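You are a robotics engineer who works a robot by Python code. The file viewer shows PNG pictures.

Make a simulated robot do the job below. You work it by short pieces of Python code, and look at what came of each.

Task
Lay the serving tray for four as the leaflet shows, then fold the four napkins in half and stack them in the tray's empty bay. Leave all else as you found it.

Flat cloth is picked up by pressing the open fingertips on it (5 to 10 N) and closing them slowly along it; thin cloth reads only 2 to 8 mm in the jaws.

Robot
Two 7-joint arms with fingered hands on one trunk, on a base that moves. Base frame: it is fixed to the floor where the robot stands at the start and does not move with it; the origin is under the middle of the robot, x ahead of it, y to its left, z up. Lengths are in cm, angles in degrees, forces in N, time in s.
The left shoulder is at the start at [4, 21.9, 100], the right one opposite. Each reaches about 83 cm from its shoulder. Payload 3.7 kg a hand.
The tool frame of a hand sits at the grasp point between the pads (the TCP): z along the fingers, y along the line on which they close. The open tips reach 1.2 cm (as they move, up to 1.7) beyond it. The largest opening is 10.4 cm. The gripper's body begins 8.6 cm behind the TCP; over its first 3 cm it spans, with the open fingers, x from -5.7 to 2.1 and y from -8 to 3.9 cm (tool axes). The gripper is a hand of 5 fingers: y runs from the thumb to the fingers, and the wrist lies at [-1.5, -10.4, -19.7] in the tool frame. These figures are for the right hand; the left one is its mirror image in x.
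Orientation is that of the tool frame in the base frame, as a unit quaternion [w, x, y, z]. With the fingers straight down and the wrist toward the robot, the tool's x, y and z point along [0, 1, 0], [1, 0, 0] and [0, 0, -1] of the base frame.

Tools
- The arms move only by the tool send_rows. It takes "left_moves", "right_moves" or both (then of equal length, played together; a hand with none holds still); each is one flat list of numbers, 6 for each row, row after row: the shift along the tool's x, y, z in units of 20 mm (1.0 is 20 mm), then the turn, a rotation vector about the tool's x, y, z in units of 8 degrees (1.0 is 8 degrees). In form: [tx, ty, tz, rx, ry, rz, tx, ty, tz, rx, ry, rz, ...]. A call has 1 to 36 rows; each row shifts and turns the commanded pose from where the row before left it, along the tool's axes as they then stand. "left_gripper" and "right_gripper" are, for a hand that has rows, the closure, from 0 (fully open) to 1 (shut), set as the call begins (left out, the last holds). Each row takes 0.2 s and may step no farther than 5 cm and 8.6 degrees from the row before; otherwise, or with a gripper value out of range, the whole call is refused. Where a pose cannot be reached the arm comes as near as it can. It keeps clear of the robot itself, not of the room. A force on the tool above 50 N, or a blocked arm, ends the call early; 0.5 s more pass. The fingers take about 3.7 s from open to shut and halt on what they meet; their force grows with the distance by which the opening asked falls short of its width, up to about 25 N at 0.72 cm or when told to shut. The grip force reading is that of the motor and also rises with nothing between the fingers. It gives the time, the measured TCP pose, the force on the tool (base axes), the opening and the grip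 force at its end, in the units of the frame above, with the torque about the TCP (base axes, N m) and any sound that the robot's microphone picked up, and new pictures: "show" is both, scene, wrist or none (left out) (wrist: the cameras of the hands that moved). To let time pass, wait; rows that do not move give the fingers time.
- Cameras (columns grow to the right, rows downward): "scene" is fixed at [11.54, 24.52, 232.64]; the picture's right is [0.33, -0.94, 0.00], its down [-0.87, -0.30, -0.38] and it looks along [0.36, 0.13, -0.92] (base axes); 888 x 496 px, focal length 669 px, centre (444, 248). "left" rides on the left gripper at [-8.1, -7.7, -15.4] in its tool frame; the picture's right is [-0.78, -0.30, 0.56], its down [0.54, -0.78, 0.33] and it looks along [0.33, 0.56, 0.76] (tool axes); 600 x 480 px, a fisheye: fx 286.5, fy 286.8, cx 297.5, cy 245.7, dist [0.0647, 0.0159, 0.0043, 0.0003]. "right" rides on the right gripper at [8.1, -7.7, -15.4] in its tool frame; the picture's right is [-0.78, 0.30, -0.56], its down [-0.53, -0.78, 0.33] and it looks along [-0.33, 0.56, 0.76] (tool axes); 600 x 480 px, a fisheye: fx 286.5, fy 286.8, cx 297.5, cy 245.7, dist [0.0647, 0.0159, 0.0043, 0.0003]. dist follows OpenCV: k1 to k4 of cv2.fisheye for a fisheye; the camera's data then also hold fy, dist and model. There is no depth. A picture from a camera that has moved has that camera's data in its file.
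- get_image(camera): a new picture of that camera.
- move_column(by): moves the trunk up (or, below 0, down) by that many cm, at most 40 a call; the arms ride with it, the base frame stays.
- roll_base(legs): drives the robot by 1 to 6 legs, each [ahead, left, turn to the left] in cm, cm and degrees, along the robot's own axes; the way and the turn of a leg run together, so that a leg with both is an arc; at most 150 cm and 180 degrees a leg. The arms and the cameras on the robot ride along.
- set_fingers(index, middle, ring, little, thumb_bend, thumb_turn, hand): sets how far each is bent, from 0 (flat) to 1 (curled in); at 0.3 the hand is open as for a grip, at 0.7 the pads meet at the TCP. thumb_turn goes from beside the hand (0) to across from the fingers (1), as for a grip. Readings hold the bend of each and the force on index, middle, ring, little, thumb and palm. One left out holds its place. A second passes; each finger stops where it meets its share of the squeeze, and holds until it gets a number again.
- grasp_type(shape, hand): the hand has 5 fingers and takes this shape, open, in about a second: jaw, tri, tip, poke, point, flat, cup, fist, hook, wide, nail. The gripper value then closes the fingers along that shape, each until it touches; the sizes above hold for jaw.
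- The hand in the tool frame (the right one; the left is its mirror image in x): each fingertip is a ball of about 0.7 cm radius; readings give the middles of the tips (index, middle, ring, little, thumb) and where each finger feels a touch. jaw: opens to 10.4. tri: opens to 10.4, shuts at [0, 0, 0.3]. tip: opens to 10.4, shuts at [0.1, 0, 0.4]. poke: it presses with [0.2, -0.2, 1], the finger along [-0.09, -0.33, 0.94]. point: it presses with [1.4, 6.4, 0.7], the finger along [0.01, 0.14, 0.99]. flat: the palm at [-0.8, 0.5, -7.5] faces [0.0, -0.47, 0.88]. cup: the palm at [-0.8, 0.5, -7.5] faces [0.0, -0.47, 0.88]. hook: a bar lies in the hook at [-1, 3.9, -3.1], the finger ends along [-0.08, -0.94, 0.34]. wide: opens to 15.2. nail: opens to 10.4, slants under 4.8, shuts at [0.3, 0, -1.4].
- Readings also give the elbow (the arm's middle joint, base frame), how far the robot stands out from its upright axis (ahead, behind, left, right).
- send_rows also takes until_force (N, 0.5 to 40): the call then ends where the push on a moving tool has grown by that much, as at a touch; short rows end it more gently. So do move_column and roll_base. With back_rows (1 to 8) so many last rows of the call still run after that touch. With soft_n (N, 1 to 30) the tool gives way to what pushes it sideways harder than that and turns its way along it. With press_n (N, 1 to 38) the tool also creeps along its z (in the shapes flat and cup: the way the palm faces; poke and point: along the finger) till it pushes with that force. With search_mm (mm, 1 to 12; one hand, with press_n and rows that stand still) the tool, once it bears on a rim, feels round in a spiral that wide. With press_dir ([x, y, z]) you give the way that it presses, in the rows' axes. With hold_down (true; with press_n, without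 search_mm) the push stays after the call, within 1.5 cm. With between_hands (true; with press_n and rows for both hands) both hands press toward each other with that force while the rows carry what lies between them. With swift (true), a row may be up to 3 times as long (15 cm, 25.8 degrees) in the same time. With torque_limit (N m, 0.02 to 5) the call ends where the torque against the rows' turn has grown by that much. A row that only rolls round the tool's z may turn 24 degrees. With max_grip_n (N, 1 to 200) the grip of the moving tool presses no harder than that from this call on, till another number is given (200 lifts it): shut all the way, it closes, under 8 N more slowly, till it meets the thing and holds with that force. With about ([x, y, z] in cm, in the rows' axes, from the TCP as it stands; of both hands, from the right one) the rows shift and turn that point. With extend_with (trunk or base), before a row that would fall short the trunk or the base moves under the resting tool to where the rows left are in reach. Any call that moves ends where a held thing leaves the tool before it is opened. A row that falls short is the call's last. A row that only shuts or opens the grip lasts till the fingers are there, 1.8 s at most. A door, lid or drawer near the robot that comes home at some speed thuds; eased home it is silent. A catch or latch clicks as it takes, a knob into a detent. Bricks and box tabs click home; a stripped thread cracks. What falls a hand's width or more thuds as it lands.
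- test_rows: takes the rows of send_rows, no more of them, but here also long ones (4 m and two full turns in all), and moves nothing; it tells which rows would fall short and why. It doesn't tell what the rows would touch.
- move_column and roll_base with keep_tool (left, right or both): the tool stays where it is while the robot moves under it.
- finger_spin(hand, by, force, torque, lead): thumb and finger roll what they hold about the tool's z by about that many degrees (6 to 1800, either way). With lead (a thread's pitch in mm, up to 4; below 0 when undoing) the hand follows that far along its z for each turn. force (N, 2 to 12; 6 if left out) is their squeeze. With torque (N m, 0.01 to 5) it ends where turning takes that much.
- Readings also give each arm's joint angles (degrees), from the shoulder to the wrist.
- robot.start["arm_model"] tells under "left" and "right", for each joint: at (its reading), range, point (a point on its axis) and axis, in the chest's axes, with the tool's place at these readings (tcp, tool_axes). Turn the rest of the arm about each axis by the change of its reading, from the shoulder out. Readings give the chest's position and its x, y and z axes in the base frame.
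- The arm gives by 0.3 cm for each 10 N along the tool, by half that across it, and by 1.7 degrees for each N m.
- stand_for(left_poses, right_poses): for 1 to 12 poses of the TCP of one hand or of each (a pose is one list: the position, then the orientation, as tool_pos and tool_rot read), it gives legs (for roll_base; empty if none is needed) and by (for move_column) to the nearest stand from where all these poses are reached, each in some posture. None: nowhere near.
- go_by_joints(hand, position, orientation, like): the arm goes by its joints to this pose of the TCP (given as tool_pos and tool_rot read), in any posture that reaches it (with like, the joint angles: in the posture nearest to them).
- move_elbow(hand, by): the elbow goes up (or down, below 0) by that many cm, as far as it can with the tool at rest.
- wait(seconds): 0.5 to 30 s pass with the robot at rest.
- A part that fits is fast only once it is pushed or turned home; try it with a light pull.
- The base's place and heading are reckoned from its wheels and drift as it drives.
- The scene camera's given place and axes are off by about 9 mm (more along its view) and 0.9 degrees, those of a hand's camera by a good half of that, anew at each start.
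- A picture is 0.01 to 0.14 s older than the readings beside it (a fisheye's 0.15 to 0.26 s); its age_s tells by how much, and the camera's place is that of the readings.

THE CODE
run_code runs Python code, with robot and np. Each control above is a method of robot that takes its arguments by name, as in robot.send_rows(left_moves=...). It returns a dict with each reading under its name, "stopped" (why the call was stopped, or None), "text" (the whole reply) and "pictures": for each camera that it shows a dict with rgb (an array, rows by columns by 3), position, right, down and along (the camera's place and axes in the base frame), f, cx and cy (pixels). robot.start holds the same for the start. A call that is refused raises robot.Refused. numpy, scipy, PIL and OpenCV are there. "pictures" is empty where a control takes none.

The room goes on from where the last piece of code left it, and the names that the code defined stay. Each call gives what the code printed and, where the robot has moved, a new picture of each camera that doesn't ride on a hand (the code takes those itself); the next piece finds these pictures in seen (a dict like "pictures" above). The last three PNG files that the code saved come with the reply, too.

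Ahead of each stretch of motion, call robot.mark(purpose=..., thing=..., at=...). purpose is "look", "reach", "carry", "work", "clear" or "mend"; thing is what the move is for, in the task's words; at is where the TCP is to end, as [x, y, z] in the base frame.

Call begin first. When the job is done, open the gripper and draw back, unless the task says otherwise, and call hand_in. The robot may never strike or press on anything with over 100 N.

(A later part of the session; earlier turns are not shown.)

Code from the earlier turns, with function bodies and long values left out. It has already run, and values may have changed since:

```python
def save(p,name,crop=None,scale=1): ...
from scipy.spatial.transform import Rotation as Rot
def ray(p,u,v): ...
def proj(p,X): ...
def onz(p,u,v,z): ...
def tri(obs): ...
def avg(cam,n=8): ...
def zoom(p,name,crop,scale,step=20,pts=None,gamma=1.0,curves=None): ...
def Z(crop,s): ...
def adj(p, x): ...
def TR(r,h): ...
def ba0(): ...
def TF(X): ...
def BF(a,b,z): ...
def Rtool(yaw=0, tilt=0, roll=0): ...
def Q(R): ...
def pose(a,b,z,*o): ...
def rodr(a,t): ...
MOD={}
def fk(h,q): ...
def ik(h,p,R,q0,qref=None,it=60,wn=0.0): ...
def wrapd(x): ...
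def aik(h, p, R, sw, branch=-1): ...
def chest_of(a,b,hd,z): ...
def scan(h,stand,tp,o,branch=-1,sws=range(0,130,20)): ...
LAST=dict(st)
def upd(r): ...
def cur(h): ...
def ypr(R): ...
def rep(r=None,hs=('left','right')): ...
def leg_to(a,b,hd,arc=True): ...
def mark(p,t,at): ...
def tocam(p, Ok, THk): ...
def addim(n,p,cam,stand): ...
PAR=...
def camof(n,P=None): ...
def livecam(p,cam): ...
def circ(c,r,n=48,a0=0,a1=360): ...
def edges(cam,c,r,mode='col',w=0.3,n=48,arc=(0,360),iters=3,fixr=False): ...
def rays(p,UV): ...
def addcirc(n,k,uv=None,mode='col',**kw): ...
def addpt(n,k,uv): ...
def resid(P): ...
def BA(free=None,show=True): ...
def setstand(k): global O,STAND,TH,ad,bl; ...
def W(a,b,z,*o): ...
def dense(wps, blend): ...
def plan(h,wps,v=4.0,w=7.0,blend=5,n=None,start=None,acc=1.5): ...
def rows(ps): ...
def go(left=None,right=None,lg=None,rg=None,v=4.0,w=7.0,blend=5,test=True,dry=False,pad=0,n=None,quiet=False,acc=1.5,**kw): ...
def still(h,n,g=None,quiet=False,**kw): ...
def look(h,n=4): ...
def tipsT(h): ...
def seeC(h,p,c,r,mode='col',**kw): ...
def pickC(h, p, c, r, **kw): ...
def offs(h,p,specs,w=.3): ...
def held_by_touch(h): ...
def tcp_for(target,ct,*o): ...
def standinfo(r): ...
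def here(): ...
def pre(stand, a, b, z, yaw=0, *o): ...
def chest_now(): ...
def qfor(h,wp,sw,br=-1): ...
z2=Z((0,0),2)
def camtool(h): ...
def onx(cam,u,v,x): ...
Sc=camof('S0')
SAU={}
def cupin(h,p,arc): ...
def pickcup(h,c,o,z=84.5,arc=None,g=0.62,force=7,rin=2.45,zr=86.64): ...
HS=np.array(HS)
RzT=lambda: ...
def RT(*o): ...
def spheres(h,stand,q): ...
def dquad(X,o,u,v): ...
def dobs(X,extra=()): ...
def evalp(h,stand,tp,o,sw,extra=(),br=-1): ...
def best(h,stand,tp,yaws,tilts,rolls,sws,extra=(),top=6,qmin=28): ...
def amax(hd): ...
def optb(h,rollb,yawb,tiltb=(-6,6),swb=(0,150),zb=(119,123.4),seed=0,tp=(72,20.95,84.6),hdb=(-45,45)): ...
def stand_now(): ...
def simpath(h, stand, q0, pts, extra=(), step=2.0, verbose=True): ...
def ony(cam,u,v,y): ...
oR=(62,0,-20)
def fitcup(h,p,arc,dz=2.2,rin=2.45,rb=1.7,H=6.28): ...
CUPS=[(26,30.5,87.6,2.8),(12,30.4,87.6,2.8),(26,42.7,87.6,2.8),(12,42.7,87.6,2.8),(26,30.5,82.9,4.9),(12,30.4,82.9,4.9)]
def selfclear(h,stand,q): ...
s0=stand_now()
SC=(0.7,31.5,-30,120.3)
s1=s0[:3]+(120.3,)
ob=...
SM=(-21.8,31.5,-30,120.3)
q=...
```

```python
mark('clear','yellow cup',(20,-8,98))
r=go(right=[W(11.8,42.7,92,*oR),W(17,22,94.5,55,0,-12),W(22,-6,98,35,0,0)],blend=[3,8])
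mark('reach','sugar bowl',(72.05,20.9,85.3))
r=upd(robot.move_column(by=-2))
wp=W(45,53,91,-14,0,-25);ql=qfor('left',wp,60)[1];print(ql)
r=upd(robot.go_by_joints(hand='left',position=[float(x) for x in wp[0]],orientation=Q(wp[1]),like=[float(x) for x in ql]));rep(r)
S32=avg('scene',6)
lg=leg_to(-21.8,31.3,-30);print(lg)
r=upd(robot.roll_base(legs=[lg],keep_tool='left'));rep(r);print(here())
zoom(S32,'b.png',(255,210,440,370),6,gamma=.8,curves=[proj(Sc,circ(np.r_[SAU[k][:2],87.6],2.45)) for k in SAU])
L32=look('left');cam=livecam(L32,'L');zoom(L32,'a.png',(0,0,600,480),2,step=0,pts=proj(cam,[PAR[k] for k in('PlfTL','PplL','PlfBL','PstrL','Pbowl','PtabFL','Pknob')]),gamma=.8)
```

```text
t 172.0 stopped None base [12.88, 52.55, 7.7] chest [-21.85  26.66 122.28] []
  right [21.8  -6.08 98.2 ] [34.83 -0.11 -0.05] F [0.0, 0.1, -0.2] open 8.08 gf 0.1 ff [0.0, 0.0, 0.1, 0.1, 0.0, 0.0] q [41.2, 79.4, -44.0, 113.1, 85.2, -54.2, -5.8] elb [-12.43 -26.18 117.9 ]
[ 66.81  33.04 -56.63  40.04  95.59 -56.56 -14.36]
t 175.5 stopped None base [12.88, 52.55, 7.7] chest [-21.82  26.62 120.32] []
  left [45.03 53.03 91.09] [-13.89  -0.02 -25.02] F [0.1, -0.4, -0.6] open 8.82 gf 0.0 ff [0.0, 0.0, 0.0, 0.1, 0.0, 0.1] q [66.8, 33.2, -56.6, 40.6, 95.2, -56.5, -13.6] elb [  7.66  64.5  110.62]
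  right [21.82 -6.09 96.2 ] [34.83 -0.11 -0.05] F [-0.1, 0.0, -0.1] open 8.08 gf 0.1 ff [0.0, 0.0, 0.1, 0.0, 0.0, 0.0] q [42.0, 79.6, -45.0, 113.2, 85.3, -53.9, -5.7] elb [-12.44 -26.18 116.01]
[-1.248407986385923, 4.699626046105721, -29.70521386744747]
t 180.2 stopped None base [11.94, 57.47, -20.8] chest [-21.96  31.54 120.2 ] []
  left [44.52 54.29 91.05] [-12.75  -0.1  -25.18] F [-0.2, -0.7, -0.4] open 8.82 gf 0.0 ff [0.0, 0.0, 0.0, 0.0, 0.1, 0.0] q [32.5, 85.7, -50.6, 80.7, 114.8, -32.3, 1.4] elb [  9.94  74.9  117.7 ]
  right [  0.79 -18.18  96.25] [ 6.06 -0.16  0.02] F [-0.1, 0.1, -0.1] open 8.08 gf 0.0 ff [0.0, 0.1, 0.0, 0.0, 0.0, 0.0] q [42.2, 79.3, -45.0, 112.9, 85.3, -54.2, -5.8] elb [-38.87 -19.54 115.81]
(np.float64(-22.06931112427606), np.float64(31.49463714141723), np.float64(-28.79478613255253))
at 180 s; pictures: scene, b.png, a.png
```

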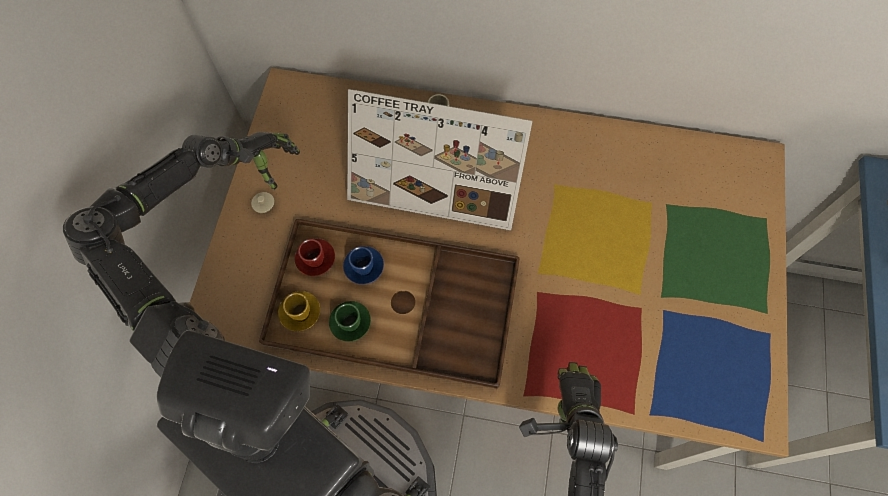

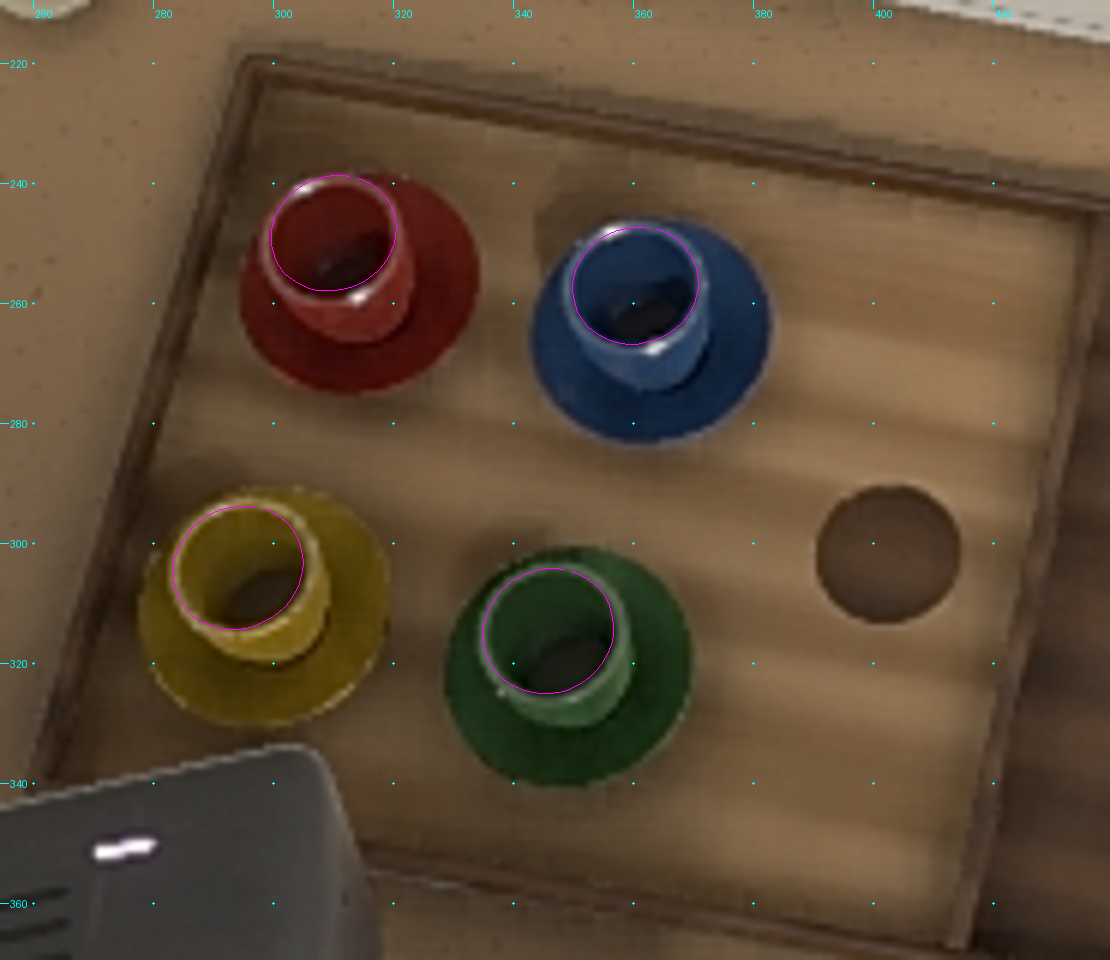

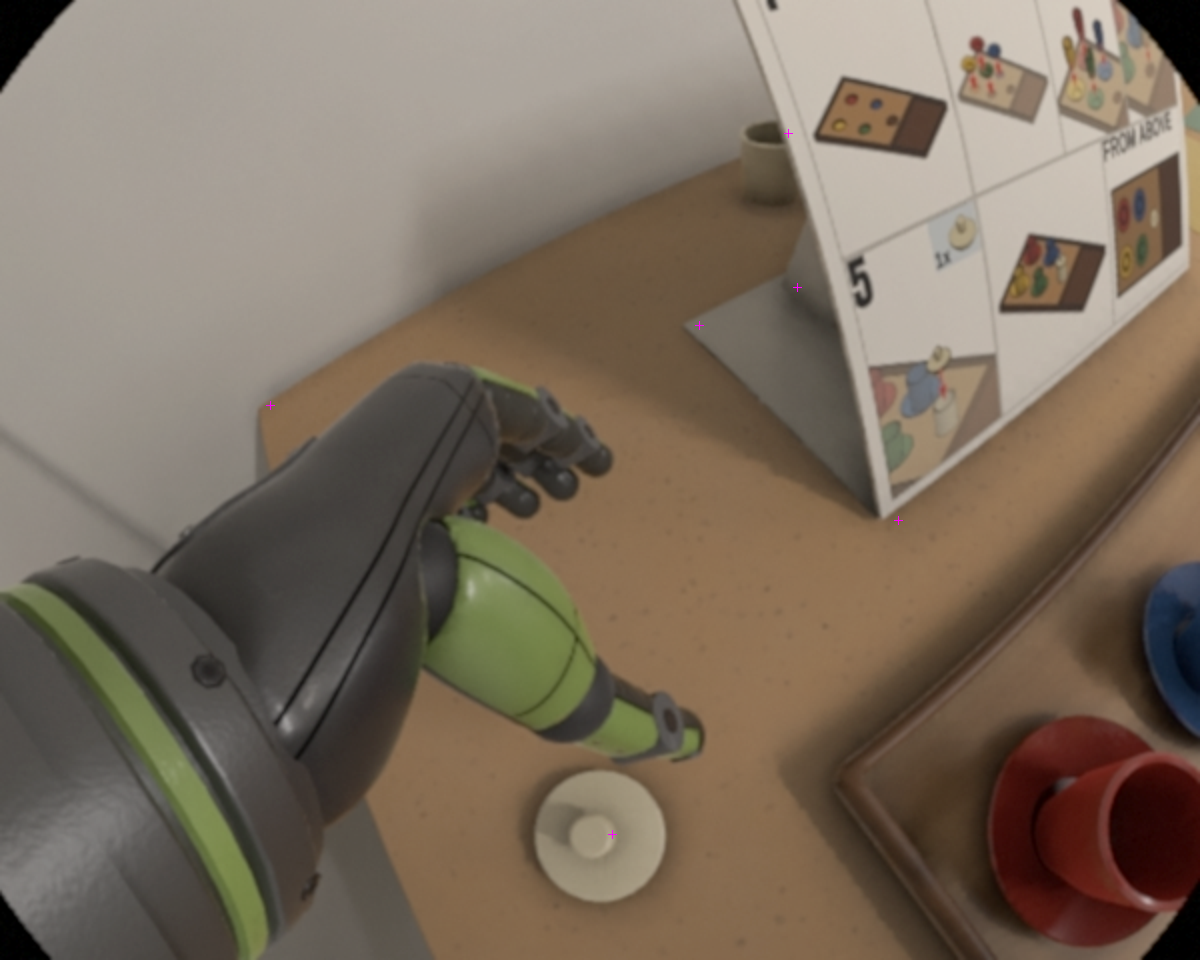

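```python
R32=look('right');cam=livecam(R32,'R');zoom(R32,'a.png',(0,0,600,480),2,step=0,pts=proj(cam,[PAR[k] for k in PAR if k[0]=='P']),gamma=.8)
PAR['st6']=PAR['st5'].copy();addim('L32',L32,'L',6)
for k,uv in dict(tabFL=(258,408),plL=(683,326),lfBL=(880,518),strL=(782,285),knob=(591,837),lfBR=(1188,268)).items(): addpt('L32',k,z2(*uv))
addcirc('L32','lid',z2(600,836),w=.15)
```

```text
L32 lid [38.72 60.47 81.52] 2.91 1.0
at 180 s; pictures: a.png
```

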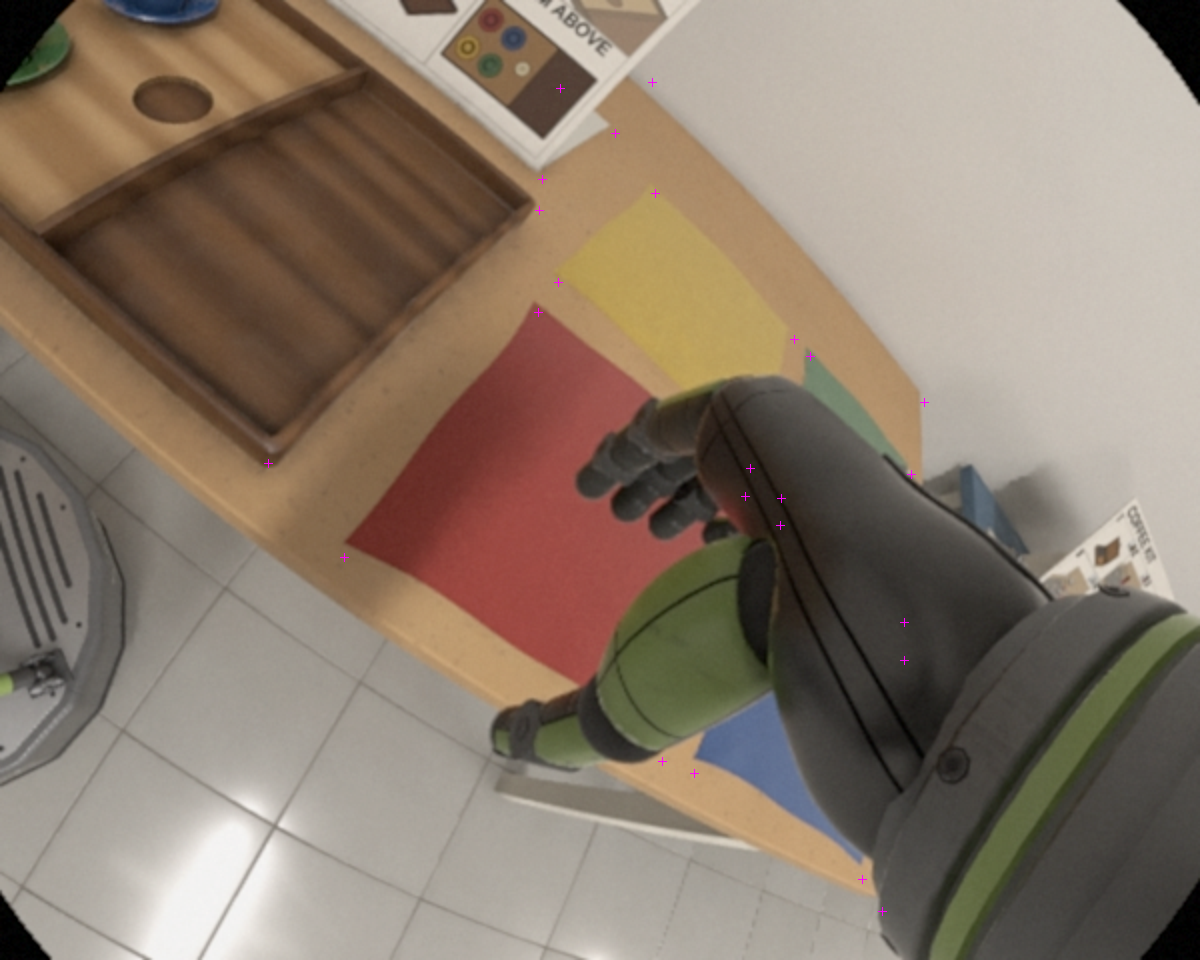

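```python
addim('R32',R32,'R',6)
for k,uv in dict(rFL=(535,301),rNL=(345,542),yFL=(650,186),yFR=(789,329),gFL=(806,346),bNL=(694,759),bNR=(862,864),lfBR=(538,171),plR=(610,125),tabFR=(919,392),yNL=(555,273)).items(): addpt('R32',k,z2(*uv))
addcirc('R32','wS',z2(173,99),mode='well',w=.2)
BA(free=['st5','st6','eL32','eR32']);setstand(6);print(here(),stand_now())
lg=leg_to(0.3,31.3,-30);print(lg)
r=upd(robot.roll_base(legs=[lg]));rep(r);print(here())
L33=look('left');cam=livecam(L33,'L');zoom(L33,'a.png',(0,0,600,480),2,step=0,pts=proj(cam,[PAR[k] for k in('PlfTL','PplL','PlfBL','PstrL','Pbowl','PtabFL','PplR')]),gamma=.8)
R33=look('right');cam=livecam(R33,'R');zoom(R33,'b.png',(0,0,600,480),2,step=0,pts=proj(cam,[PAR[k] for k in PAR if k[0]=='P']),gamma=.8)
```

```text
R32 wS [19.2  20.33 81.41] 2.92 1.0
cost 125.1752628596759 2805
st5 [38.51 29.6   8.28] | st6 [38.85 29.85  8.56] | eL32 [ 0.1   0.08  0.01 -0.23  0.05  0.02] | eR32 [-0.03 -0.07  0.1  -0.07  0.19 -0.  ] | 
(np.float64(-22.498344188568055), np.float64(31.320071797103477), np.float64(-29.35842619220142)) (np.float64(-22.390528654450247), np.float64(31.364521888249524), np.float64(-29.35842619220142), np.float64(120.2))
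[19.817498946293966, 11.27107213572351, -0.6415738077985793]
t 182.6 stopped None base [34.15, 60.67, -21.7] chest [  0.24  30.99 120.2 ] []
  left [67.24 52.06 91.05] [-14.32  -0.13 -25.11] F [-0.4, -0.8, -0.2] open 8.82 gf 0.1 ff [0.1, 0.1, 0.1, 0.0, 0.1, 0.0] q [32.6, 85.8, -50.6, 80.7, 114.9, -32.3, 1.4] elb [ 33.15  73.54 117.69]
  right [ 21.68 -19.26  96.25] [ 4.68 -0.16  0.02] F [0.2, 0.1, 0.1] open 8.08 gf 0.1 ff [0.1, 0.0, 0.0, 0.0, 0.0, 0.1] q [42.2, 79.3, -45.0, 113.0, 85.3, -54.2, -5.8] elb [-18.06 -19.57 115.79]
(np.float64(-0.0594437385124138), np.float64(31.179193862376888), np.float64(-30.258426192201398))
at 183 s; pictures: scene, a.png, b.png
```

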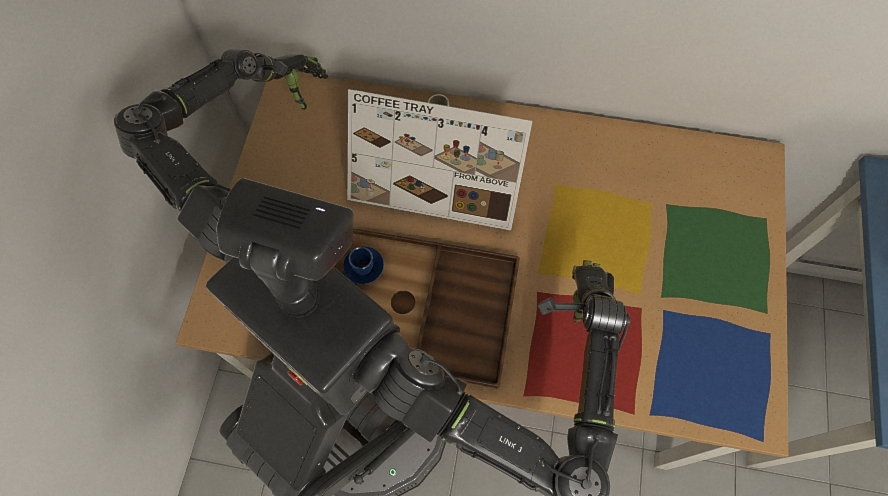

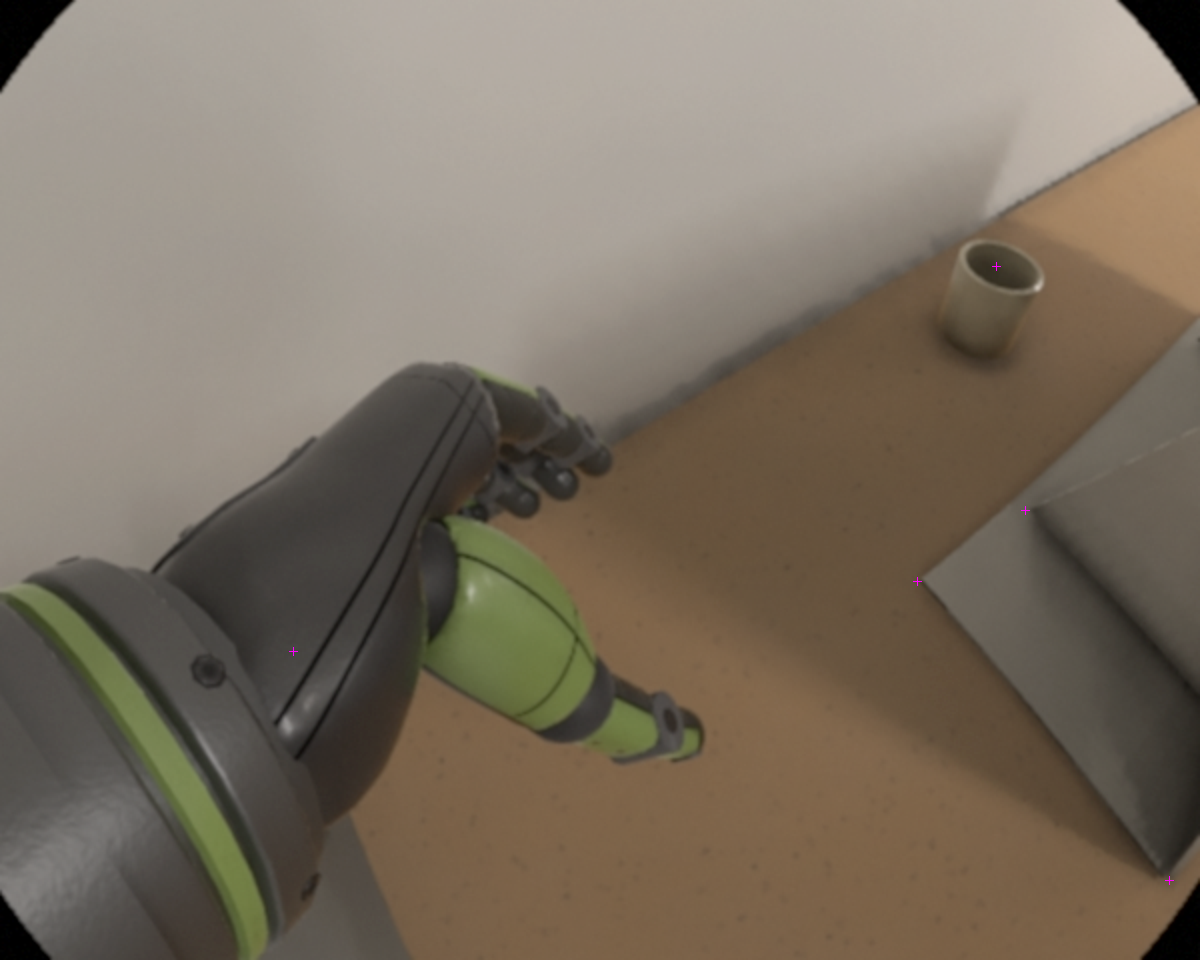

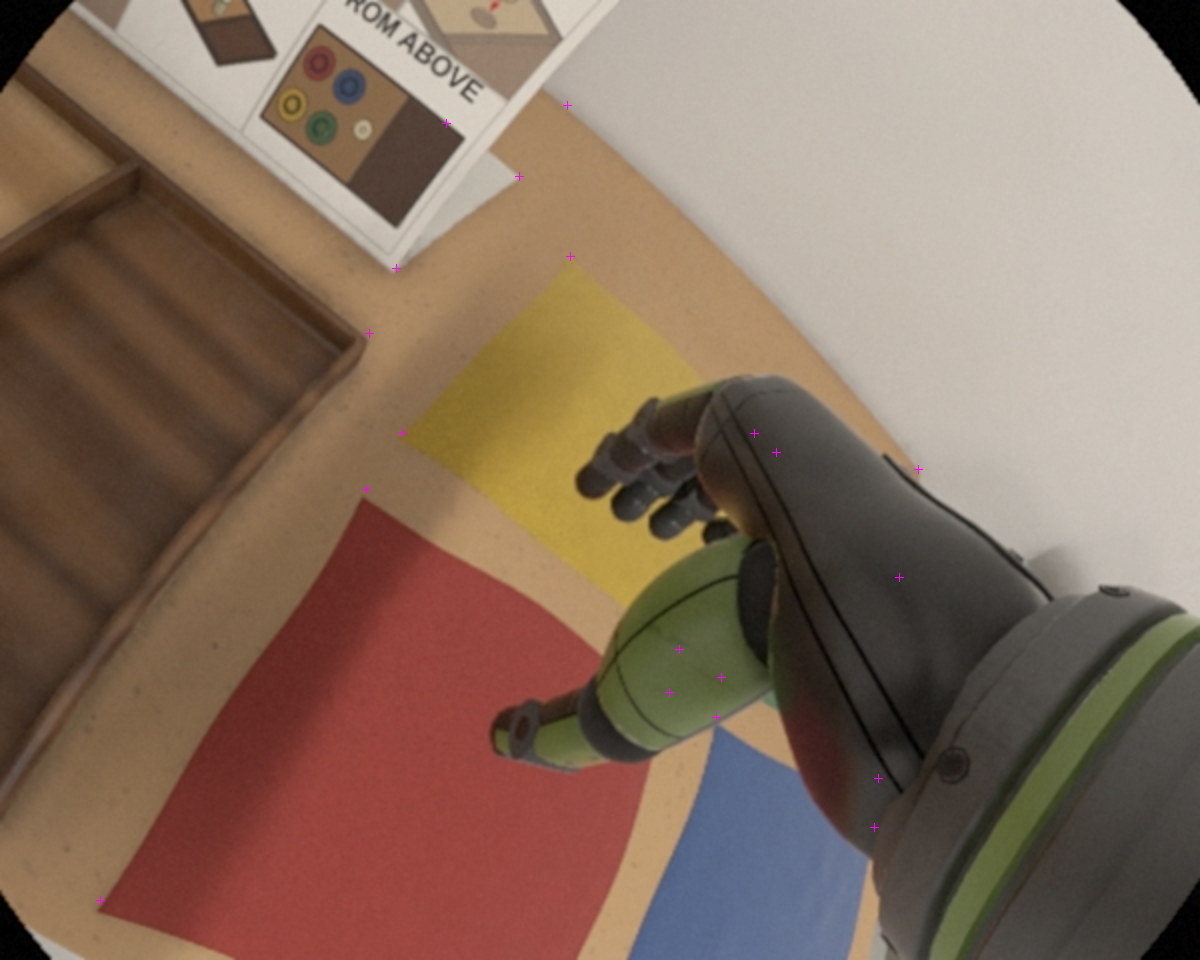

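```python
import inspect
rep()
p=avg('scene',6); save(p,'s.png',scale=2)
pl=look('left'); save(pl,'l.png',scale=2)
cam=livecam(pl,'L'); print(edges(cam,(72.05,20.9,86.3),2.45,'well',w=.25)[1:])
```

```text
t 182.6 stopped None base [34.15, 60.67, -21.7] chest [  0.24  30.99 120.2 ] []
  left [67.24 52.06 91.05] [-14.32  -0.13 -25.11] F [-0.4, -0.8, -0.2] open 8.82 gf 0.1 ff [0.1, 0.1, 0.1, 0.0, 0.1, 0.0] q [32.6, 85.8, -50.6, 80.7, 114.9, -32.3, 1.4] elb [ 33.15  73.54 117.69]
  right [ 21.68 -19.26  96.25] [ 4.68 -0.16  0.02] F [0.2, 0.1, 0.1] open 8.08 gf 0.1 ff [0.1, 0.0, 0.0, 0.0, 0.0, 0.1] q [42.2, 79.3, -45.0, 113.0, 85.3, -54.2, -5.8] elb [-18.06 -19.57 115.79]
(array([71.88, 20.4 , 86.3 ]), np.float64(2.3934447691470404), np.float64(1.0))
at 183 s; pictures: s.png, l.png
```

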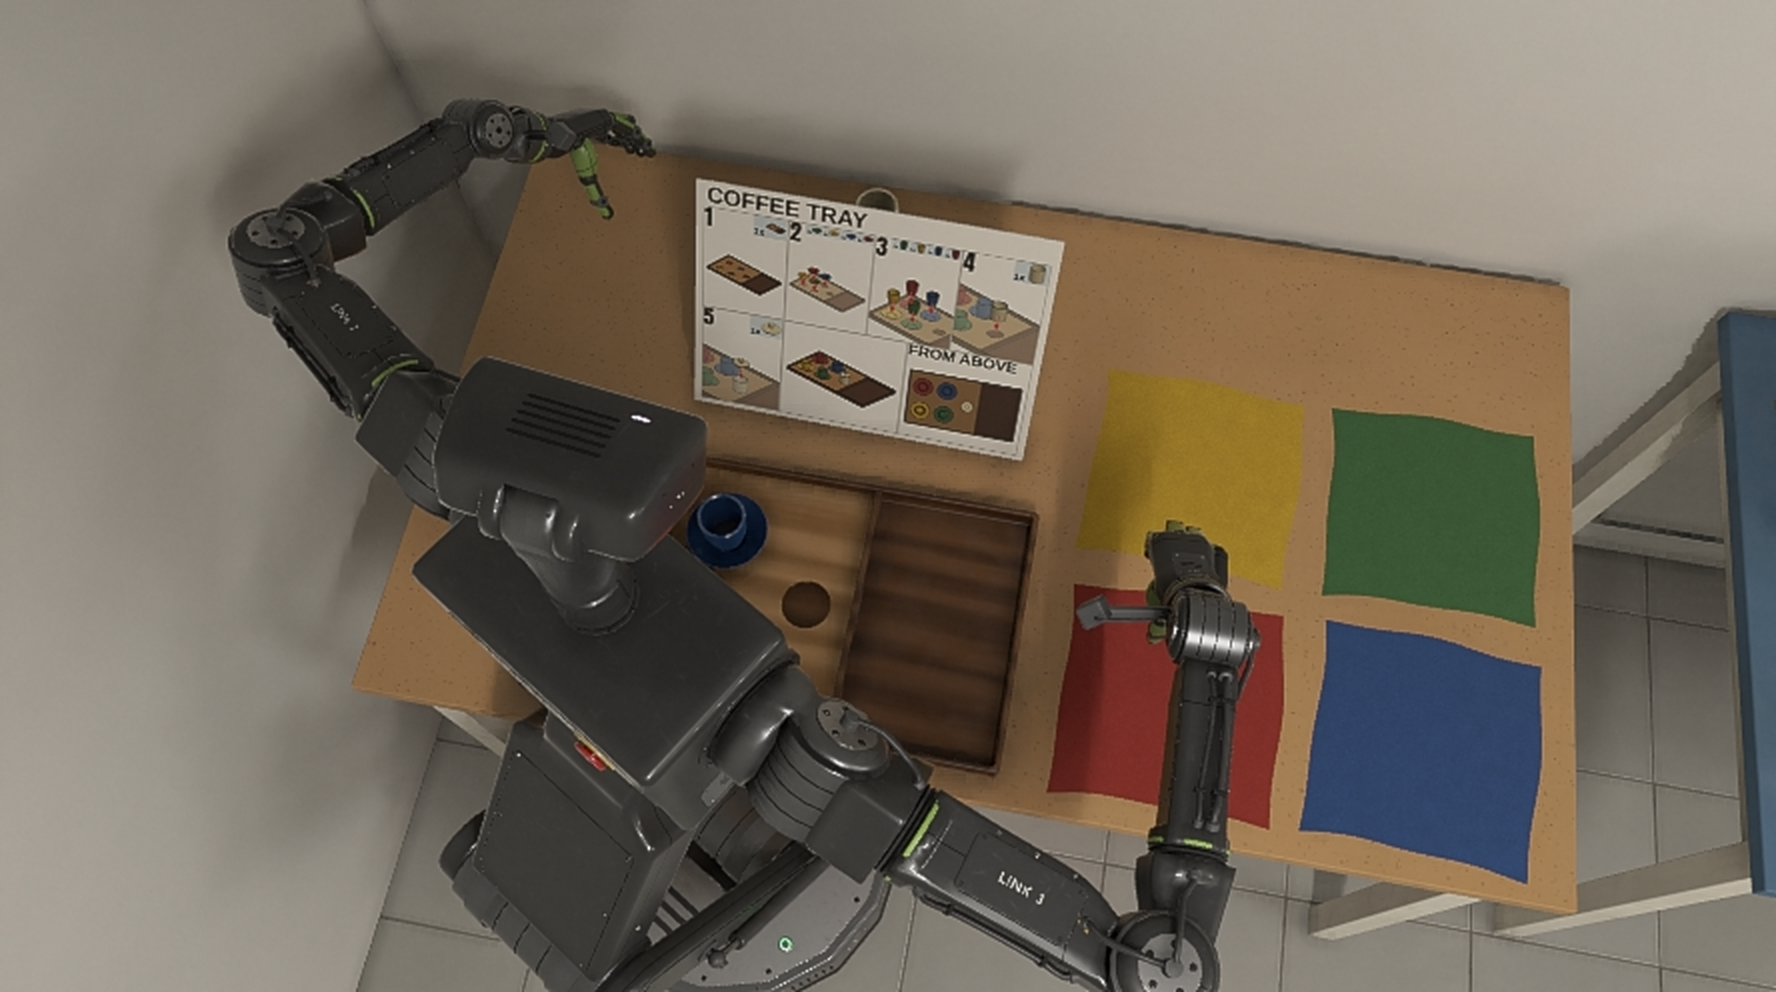

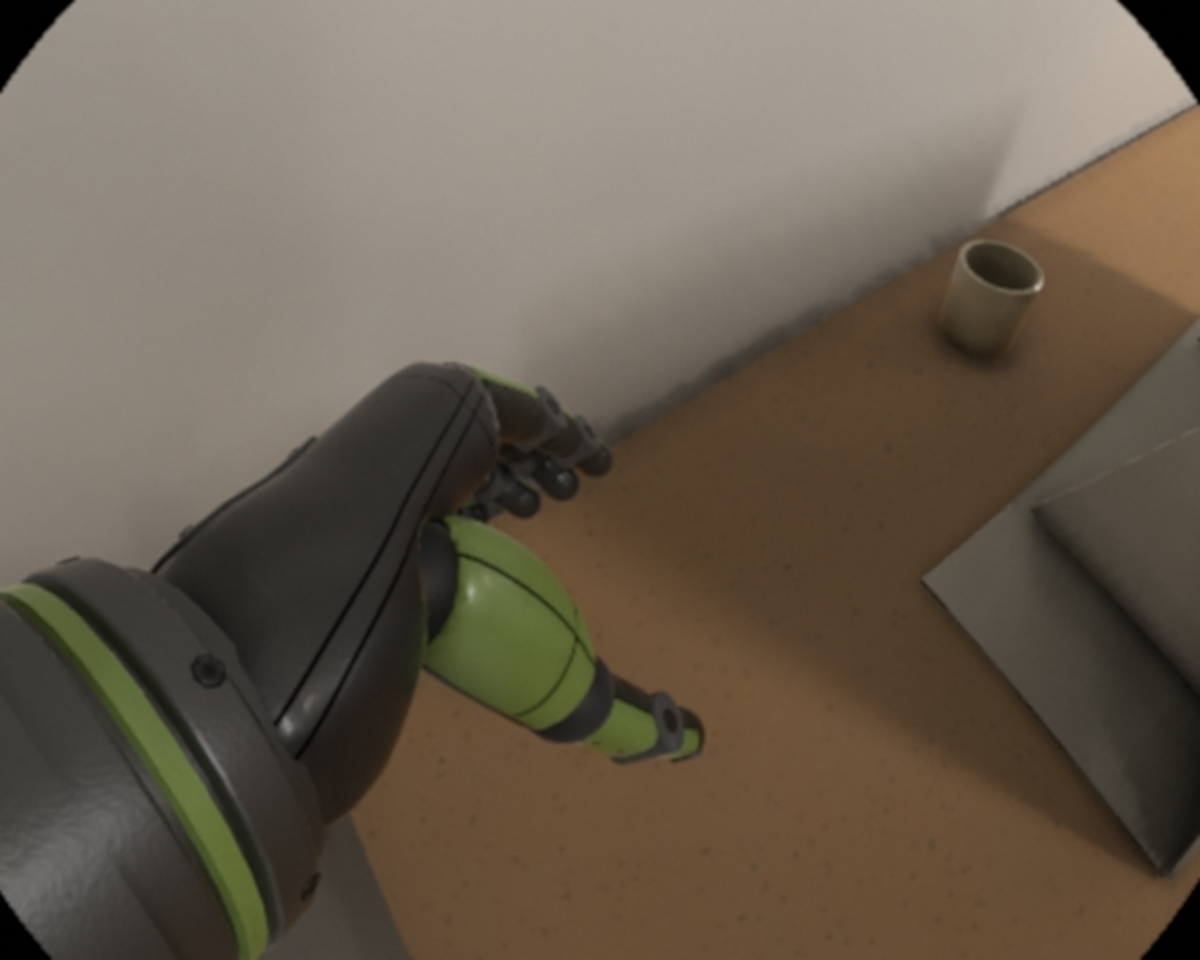

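```python
print(CUPS, MOD['left']['rg'], stand_now())
```

```text
[(26, 30.5, 87.6, 2.8), (12, 30.4, 87.6, 2.8), (26, 42.7, 87.6, 2.8), (12, 42.7, 87.6, 2.8), (26, 30.5, 82.9, 4.9), (12, 30.4, 82.9, 4.9)] [[ -66.  170.]
 [ -23.  147.]
 [-147.  147.]
 [   2.  144.]
 [-164.  164.]
 [-115.  115.]
 [-172.  172.]] (np.float64(0.23615844025442503), np.float64(30.993131099019205), np.float64(-30.258426192201398), np.float64(120.2))
at 183 s; pictures: none, as the robot has not moved
```

```python
print(HS)
for stand in [(-22,21,0,120.2),(-22,10,0,120.2),(-25,5,0,120.2),(-25,0,0,120.2),(-28,-5,0,120.2),(-25,0,0,114),(-25,10,0,114)]:
    print(stand)
    for e in best('left',stand,(18.8,19.5,85.6),range(50,131,10),[0],[-58],range(-20,90,10),CUPS,top=4): print('   ',e)
    for e in best('left',stand,(38.4,59.7,83.2),range(-30,91,15),[0,15],[0],range(0,90,15),CUPS,top=1): print('  lid ',e)
```

```text
[[  8.6  -8.5 -16.5   2.6]
 [  5.5  -8.3 -16.3   1.3]
 [  3.   -8.  -16.3   1.3]
 [ -1.5 -10.4 -19.7   5. ]
 [ -1.5  -7.1 -15.3   3.9]
 [ -1.5  -4.5 -11.8   4.2]
 [ -1.7  -1.5  -9.    4.2]
 [ -4.    1.5  -7.5   2. ]
 [  0.5   1.8  -7.5   2. ]
 [  0.   -5.5  -8.5   2.6]
 [  0.   -5.5  -4.5   1.4]
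 [  0.   -4.7   0.    0.9]
 [  0.8   5.3  -4.    1.1]
 [ -1.1   5.3  -4.    1.1]
 [ -2.8   5.3  -4.    1.1]
 [ -4.5   5.3  -4.    1.1]
 [  0.6   4.9   0.4   0.9]
 [ -1.1   4.9   0.4   0.9]
 [ -2.8   4.9   0.    0.9]
 [ -4.3   4.9  -1.5   0.9]]
(-22, 21, 0, 120.2)
    (np.float64(0.1), (60, 0, -58), -10, 12, array([-17., -11., -40., 110., -69., -57., 124.]), (10, 15))
    (np.float64(0.1), (60, 0, -58), 0, 18, array([-12.,  -5., -45., 110., -65., -65., 128.]), (10, 15))
    (np.float64(0.1), (60, 0, -58), 10, 23, array([ -6.,   0., -51., 110., -61., -73., 132.]), (10, 15))
    (np.float64(0.1), (60, 0, -58), 20, 28, array([  1.,   5., -58., 110., -57., -80., 136.]), (10, 15))
  lid  (np.float64(3.6), (90, 0, 0), 0, 24, array([ 51.,   6.,   2.,  45., -35., -91.,  82.]), (3, 17))
(-22, 10, 0, 120.2)
    (np.float64(0.9), (100, 0, -58), 0, 12, array([ -5., -11., -42., 101., -77., -96., 146.]), (10, 15))
    (np.float64(0.9), (100, 0, -58), 10, 11, array([   1.,   -6.,  -47.,  101.,  -71., -104.,  148.]), (10, 15))
    (np.float64(0.2), (90, 0, -58), 10, 21, array([ -4.,  -1., -47., 108., -69., -94., 144.]), (10, 15))
    (np.float64(0.2), (90, 0, -58), 20, 13, array([   2.,    4.,  -53.,  108.,  -63., -102.,  147.]), (10, 15))
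  lid  (np.float64(3.6), (-15, 0, 0), 0, 34, array([ 49.,  31.,  13.,  36.,  37., -67., -52.]), (3, 16))
(-25, 5, 0, 120.2)
    (np.float64(1.8), (110, 0, -58), 0, 11, array([  1., -12., -33.,  97., -76., -99., 148.]), (10, 19))
    (np.float64(1.8), (110, 0, -58), 10, 9, array([   6.,   -6.,  -39.,   97.,  -69., -106.,  150.]), (10, 19))
    (np.float64(0.9), (100, 0, -58), 0, 14, array([ -4.,  -9., -33., 104., -73., -89., 142.]), (10, 15))
    (np.float64(0.9), (100, 0, -58), 10, 18, array([  1.,  -2., -39., 104., -68., -97., 145.]), (10, 15))
  lid  (np.float64(3.6), (30, 0, 0), 0, 28, array([ 55.,  28.,   9.,  30.,   7., -51.,   2.]), (3, 16))
(-25, 0, 0, 120.2)
    (np.float64(2.1), (120, 0, -58), 0, 12, array([   4.,  -11.,  -27.,   95.,  -75., -103.,  150.]), (10, 18))
    (np.float64(1.8), (110, 0, -58), 0, 15, array([ -1.,  -8., -28., 103., -73., -94., 144.]), (10, 19))
    (np.float64(1.8), (110, 0, -58), 10, 14, array([   2.,   -2.,  -34.,  103.,  -67., -101.,  147.]), (10, 19))
    (np.float64(0.9), (100, 0, -58), -10, 11, array([-10., -12., -21., 110., -75., -76., 136.]), (10, 15))
  lid  (np.float64(2.8), (30, 15, 0), 0, 35, array([ 45.,  29.,  15.,  37.,  11., -36.,  -3.]), (3, 11))
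(-28, -5, 0, 120.2)
    (np.float64(2.6), (130, 0, -58), 0, 10, array([  13.,  -11.,  -19.,   87.,  -73., -105.,  152.]), (10, 17))
    (np.float64(2.1), (120, 0, -58), 0, 14, array([  7.,  -9., -19.,  95., -72., -96., 147.]), (10, 18))
    (np.float64(2.1), (120, 0, -58), 10, 11, array([  10.,   -2.,  -26.,   95.,  -65., -104.,  149.]), (10, 18))
    (np.float64(1.8), (110, 0, -58), -10, 9, array([ -1., -14., -13., 102., -75., -79., 138.]), (10, 19))
(-25, 0, 0, 114)
    (np.float64(0.1), (60, 0, -58), 20, 10, array([-14.,  17., -16., 134., -25., -62., 108.]), (10, 15))
    (np.float64(0.1), (60, 0, -58), 30, 10, array([-11.,  26., -22., 134., -26., -66., 118.]), (10, 15))
    (np.float64(0.1), (60, 0, -58), 40, 10, array([ -7.,  34., -28., 134., -27., -70., 127.]), (10, 15))
    (np.float64(0.1), (60, 0, -58), 50, 10, array([ -1.,  41., -37., 134., -26., -74., 136.]), (10, 15))
  lid  (np.float64(2.8), (15, 15, 0), 0, 39, array([ 48.,  35.,  15.,  41.,  31., -48., -27.]), (3, 11))
(-25, 10, 0, 114)
    (np.float64(0.1), (60, 0, -58), 40, 15, array([ 10.,  25., -53., 129., -37., -87., 133.]), (10, 15))
    (np.float64(0.1), (60, 0, -58), 50, 15, array([ 18.,  30., -61., 129., -33., -92., 140.]), (10, 15))
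    (np.float64(0.1), (60, 0, -58), 60, 15, array([ 27.,  33., -71., 129., -29., -97., 148.]), (10, 15))
    (np.float64(0.1), (60, 0, -58), 70, 14, array([  37.,   35.,  -82.,  129.,  -24., -101.,  157.]), (10, 15))
  lid  (np.float64(3.6), (0, 0, 0), 0, 41, array([ 53.,  29.,  10.,  43.,  26., -69., -29.]), (3, 16))
at 183 s; pictures: none, as the robot has not moved
```

```python
ob=(-14,0,-58)
q=simpath('left',stand_now(),LAST['left_joint angles'],[(71,42,88,-14,0,-52),(73.4,27.5,85.6,*ob),(72.05,20.9,85.0,*ob)],CUPS)
mark('reach','sugar bowl',(72.05,20.9,85.0))
r=go(left=[W(71,42,88,-14,0,-52),W(73.4,27.5,85.6,*ob)],v=3.2,w=6)
pl=look('left'); 
cam=livecam(pl,'L'); UV,cc,rr,g=edges(cam,(72.0,20.6,86.3),2.45,'well',w=.25);print(cc,rr,g)
zoom(pl,'l.png',(0,0,600,480),2,curves=[proj(cam,circ(cc,2.45)),proj(cam,circ(cc-[0,0,5.95],2.6))])
```

```text
left [ 71.  42.  88. -14.   0. -52.] clear (np.float64(6.2), (3, 19)) marg 27 err 0.0 [ 34.  62. -42.  55. 137. -43. -18.] elb [ 37.  66. 108.]
left [ 73.4  27.5  85.6 -14.    0.  -58. ] clear (np.float64(3.4), (3, 19)) marg 28 err 0.0 [ 46.  41. -46.  40. 132. -39. -17.] elb [ 41.  55. 104.]
left [ 72.05  20.9   85.   -14.     0.   -58.  ] clear (np.float64(2.7), (0, 25)) marg 33 err 0.0 [ 48.  37. -50.  43. 128. -32. -11.] elb [ 41.  53. 103.]
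t 185.5 stopped None base [34.14, 60.68, -21.7] chest [  0.22  30.86 120.16] []
  left [73.41 27.42 85.61] [-14.02   0.33 -57.79] F [-0.9, -1.7, -0.8] open 8.82 gf 0.0 ff [0.1, 0.0, 0.0, 0.0, 0.1, 0.0] q [45.9, 41.4, -45.5, 41.1, 130.4, -39.0, -16.0] elb [ 40.78  55.61 103.98]
[72.26 20.63 86.3 ] 2.429904427891939 1.0
at 186 s; pictures: scene, l.png
```

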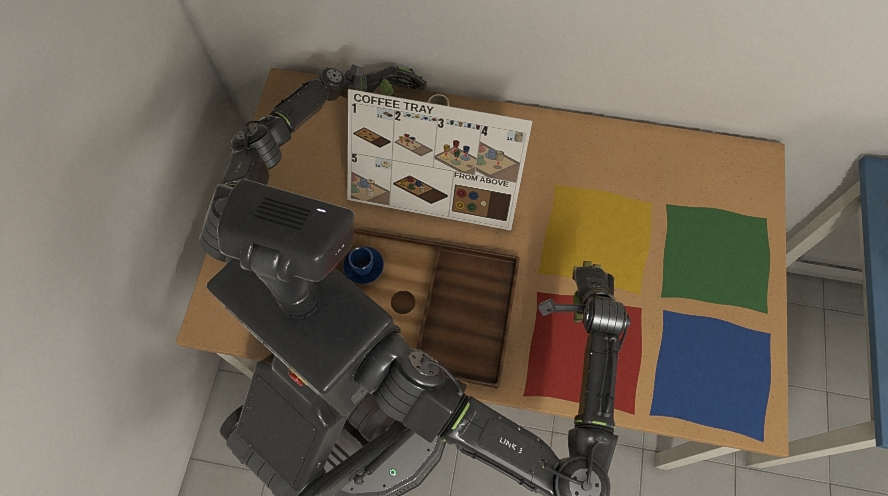

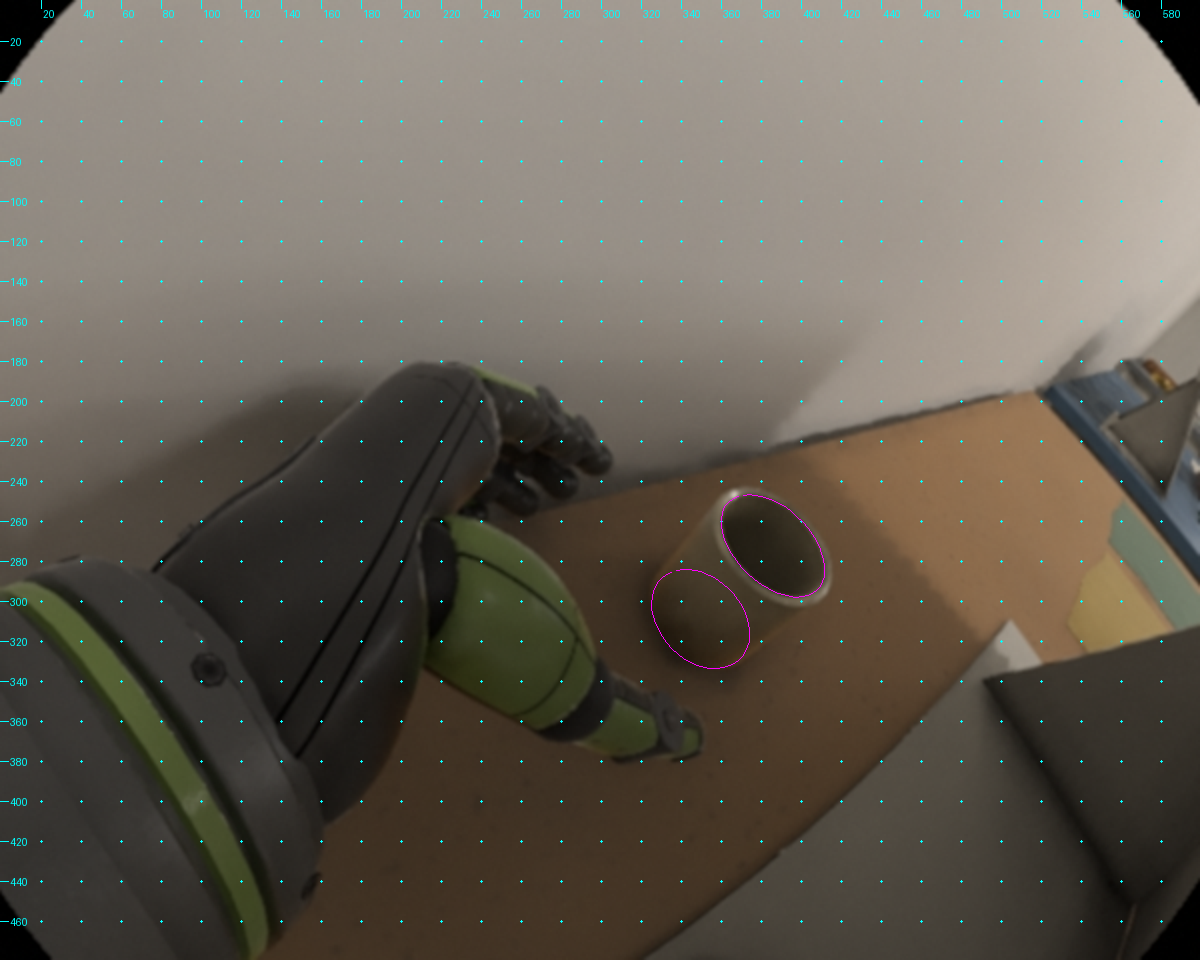

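```python
P=tcp_for([72.25,20.7,84.75],np.array([0.15,-0.1,0.2]),*ob);print(P)
r=go(left=[W(*P,*ob)],v=2,until_force=4)
pl=look('left'); 
cam=livecam(pl,'L'); UV,cc,rr,g=edges(cam,(72.25,20.7,86.3),2.45,'well',w=.2);print(cc,rr,g)
print(tipsT('left'))
zoom(pl,'l.png',(200,150,480,430),4,curves=[proj(cam,circ(cc,2.45)),proj(cam,circ(cc-[0,0,5.95],2.6))])
```

```text
[72.37 20.76 84.98]
t 188.6 stopped None base [34.14, 60.68, -21.7] chest [  0.21  30.83 120.16] []
  left [72.38 20.77 84.93] [-14.08  -0.28 -57.93] F [-0.8, -1.9, -1.0] open 8.82 gf 0.0 ff [0.0, 0.0, 0.1, 0.0, 0.0, 0.1] q [48.0, 35.4, -48.3, 41.5, 125.7, -33.0, -10.7] elb [ 41.09  52.23 103.3 ]
[72.29 20.36 86.3 ] 2.434784483579243 1.0
[[77.21 18.99 85.24]
 [77.4  19.76 83.83]
 [77.68 20.94 82.56]
 [77.95 23.01 82.16]
 [67.25 21.79 84.78]]
at 189 s; pictures: scene, l.png
```

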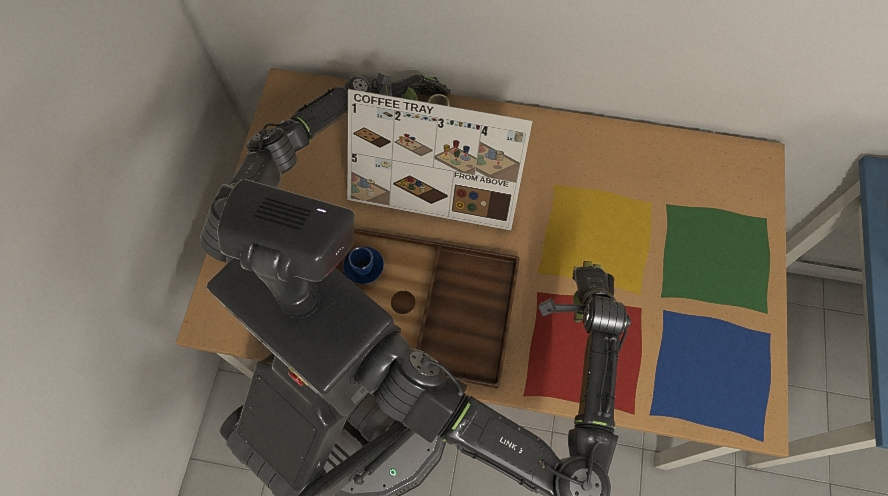

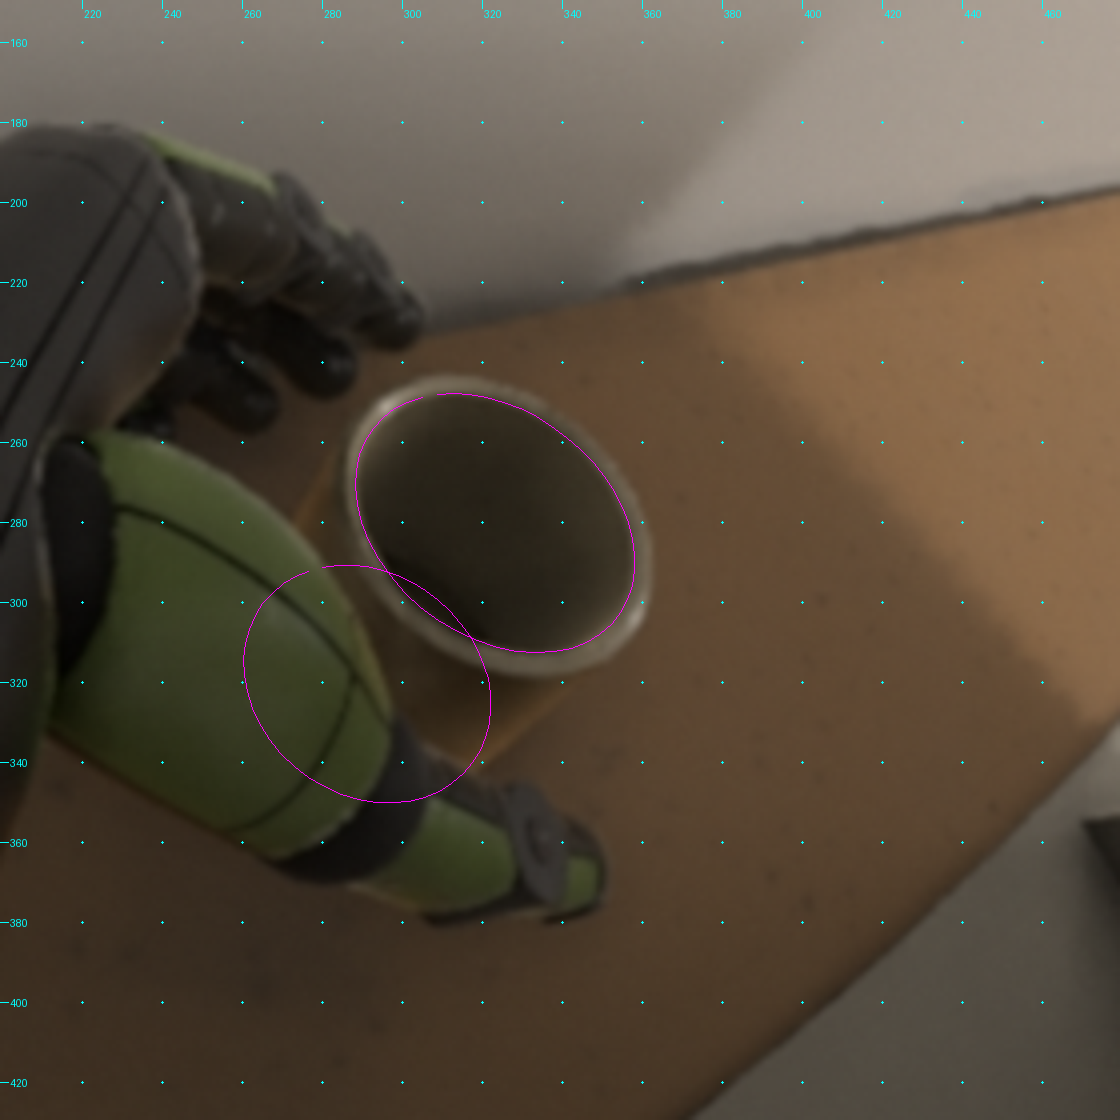

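```python
r=still('left',3,g=0.62,max_grip_n=9);print(r['left_fingertips'],r.get('left_touch'))
print(tipsT('left'))
pl=look('left'); 
cam=livecam(pl,'L'); UV,cc,rr,g=edges(cam,(72.25,20.4,86.3),2.45,'well',w=.2);print(cc,rr,g)
zoom(pl,'l.png',(200,150,480,430),4,curves=[proj(cam,circ(cc,2.45)),proj(cam,circ(cc-[0,0,5.95],2.6))])
```

```text
t 190.2 stopped None base [34.14, 60.68, -21.7] chest [  0.2   30.83 120.16] []
  left [72.39 20.8  84.93] [-13.93  -0.18 -57.89] F [-0.9, -1.9, -0.9] open 4.9 gf 8.5 ff [4.3, 2.9, 0.8, 0.0, 8.4, 0.1] q [48.0, 35.4, -48.3, 41.5, 125.6, -33.0, -10.7] elb [ 41.09  52.23 103.3 ]
[[-0.58, 3.13, 0.35], [1.14, 3.07, 0.44], [2.73, 2.81, 0.03], [4.19, 2.63, -1.19], [-0.1, -3.55, 0.3]] [[-0.57, 2.58, 0.3], [0.99, 2.59, 0.46], [2.59, 2.28, 0.35], None, [0.06, -2.87, 0.17]]
[[75.29 19.46 85.23]
 [75.43 20.29 83.72]
 [75.46 21.51 82.59]
 [75.72 23.31 82.01]
 [68.87 21.36 84.87]]
[72.3  20.71 86.3 ] 2.453887832889833 1.0
at 190 s; pictures: scene, l.png
```

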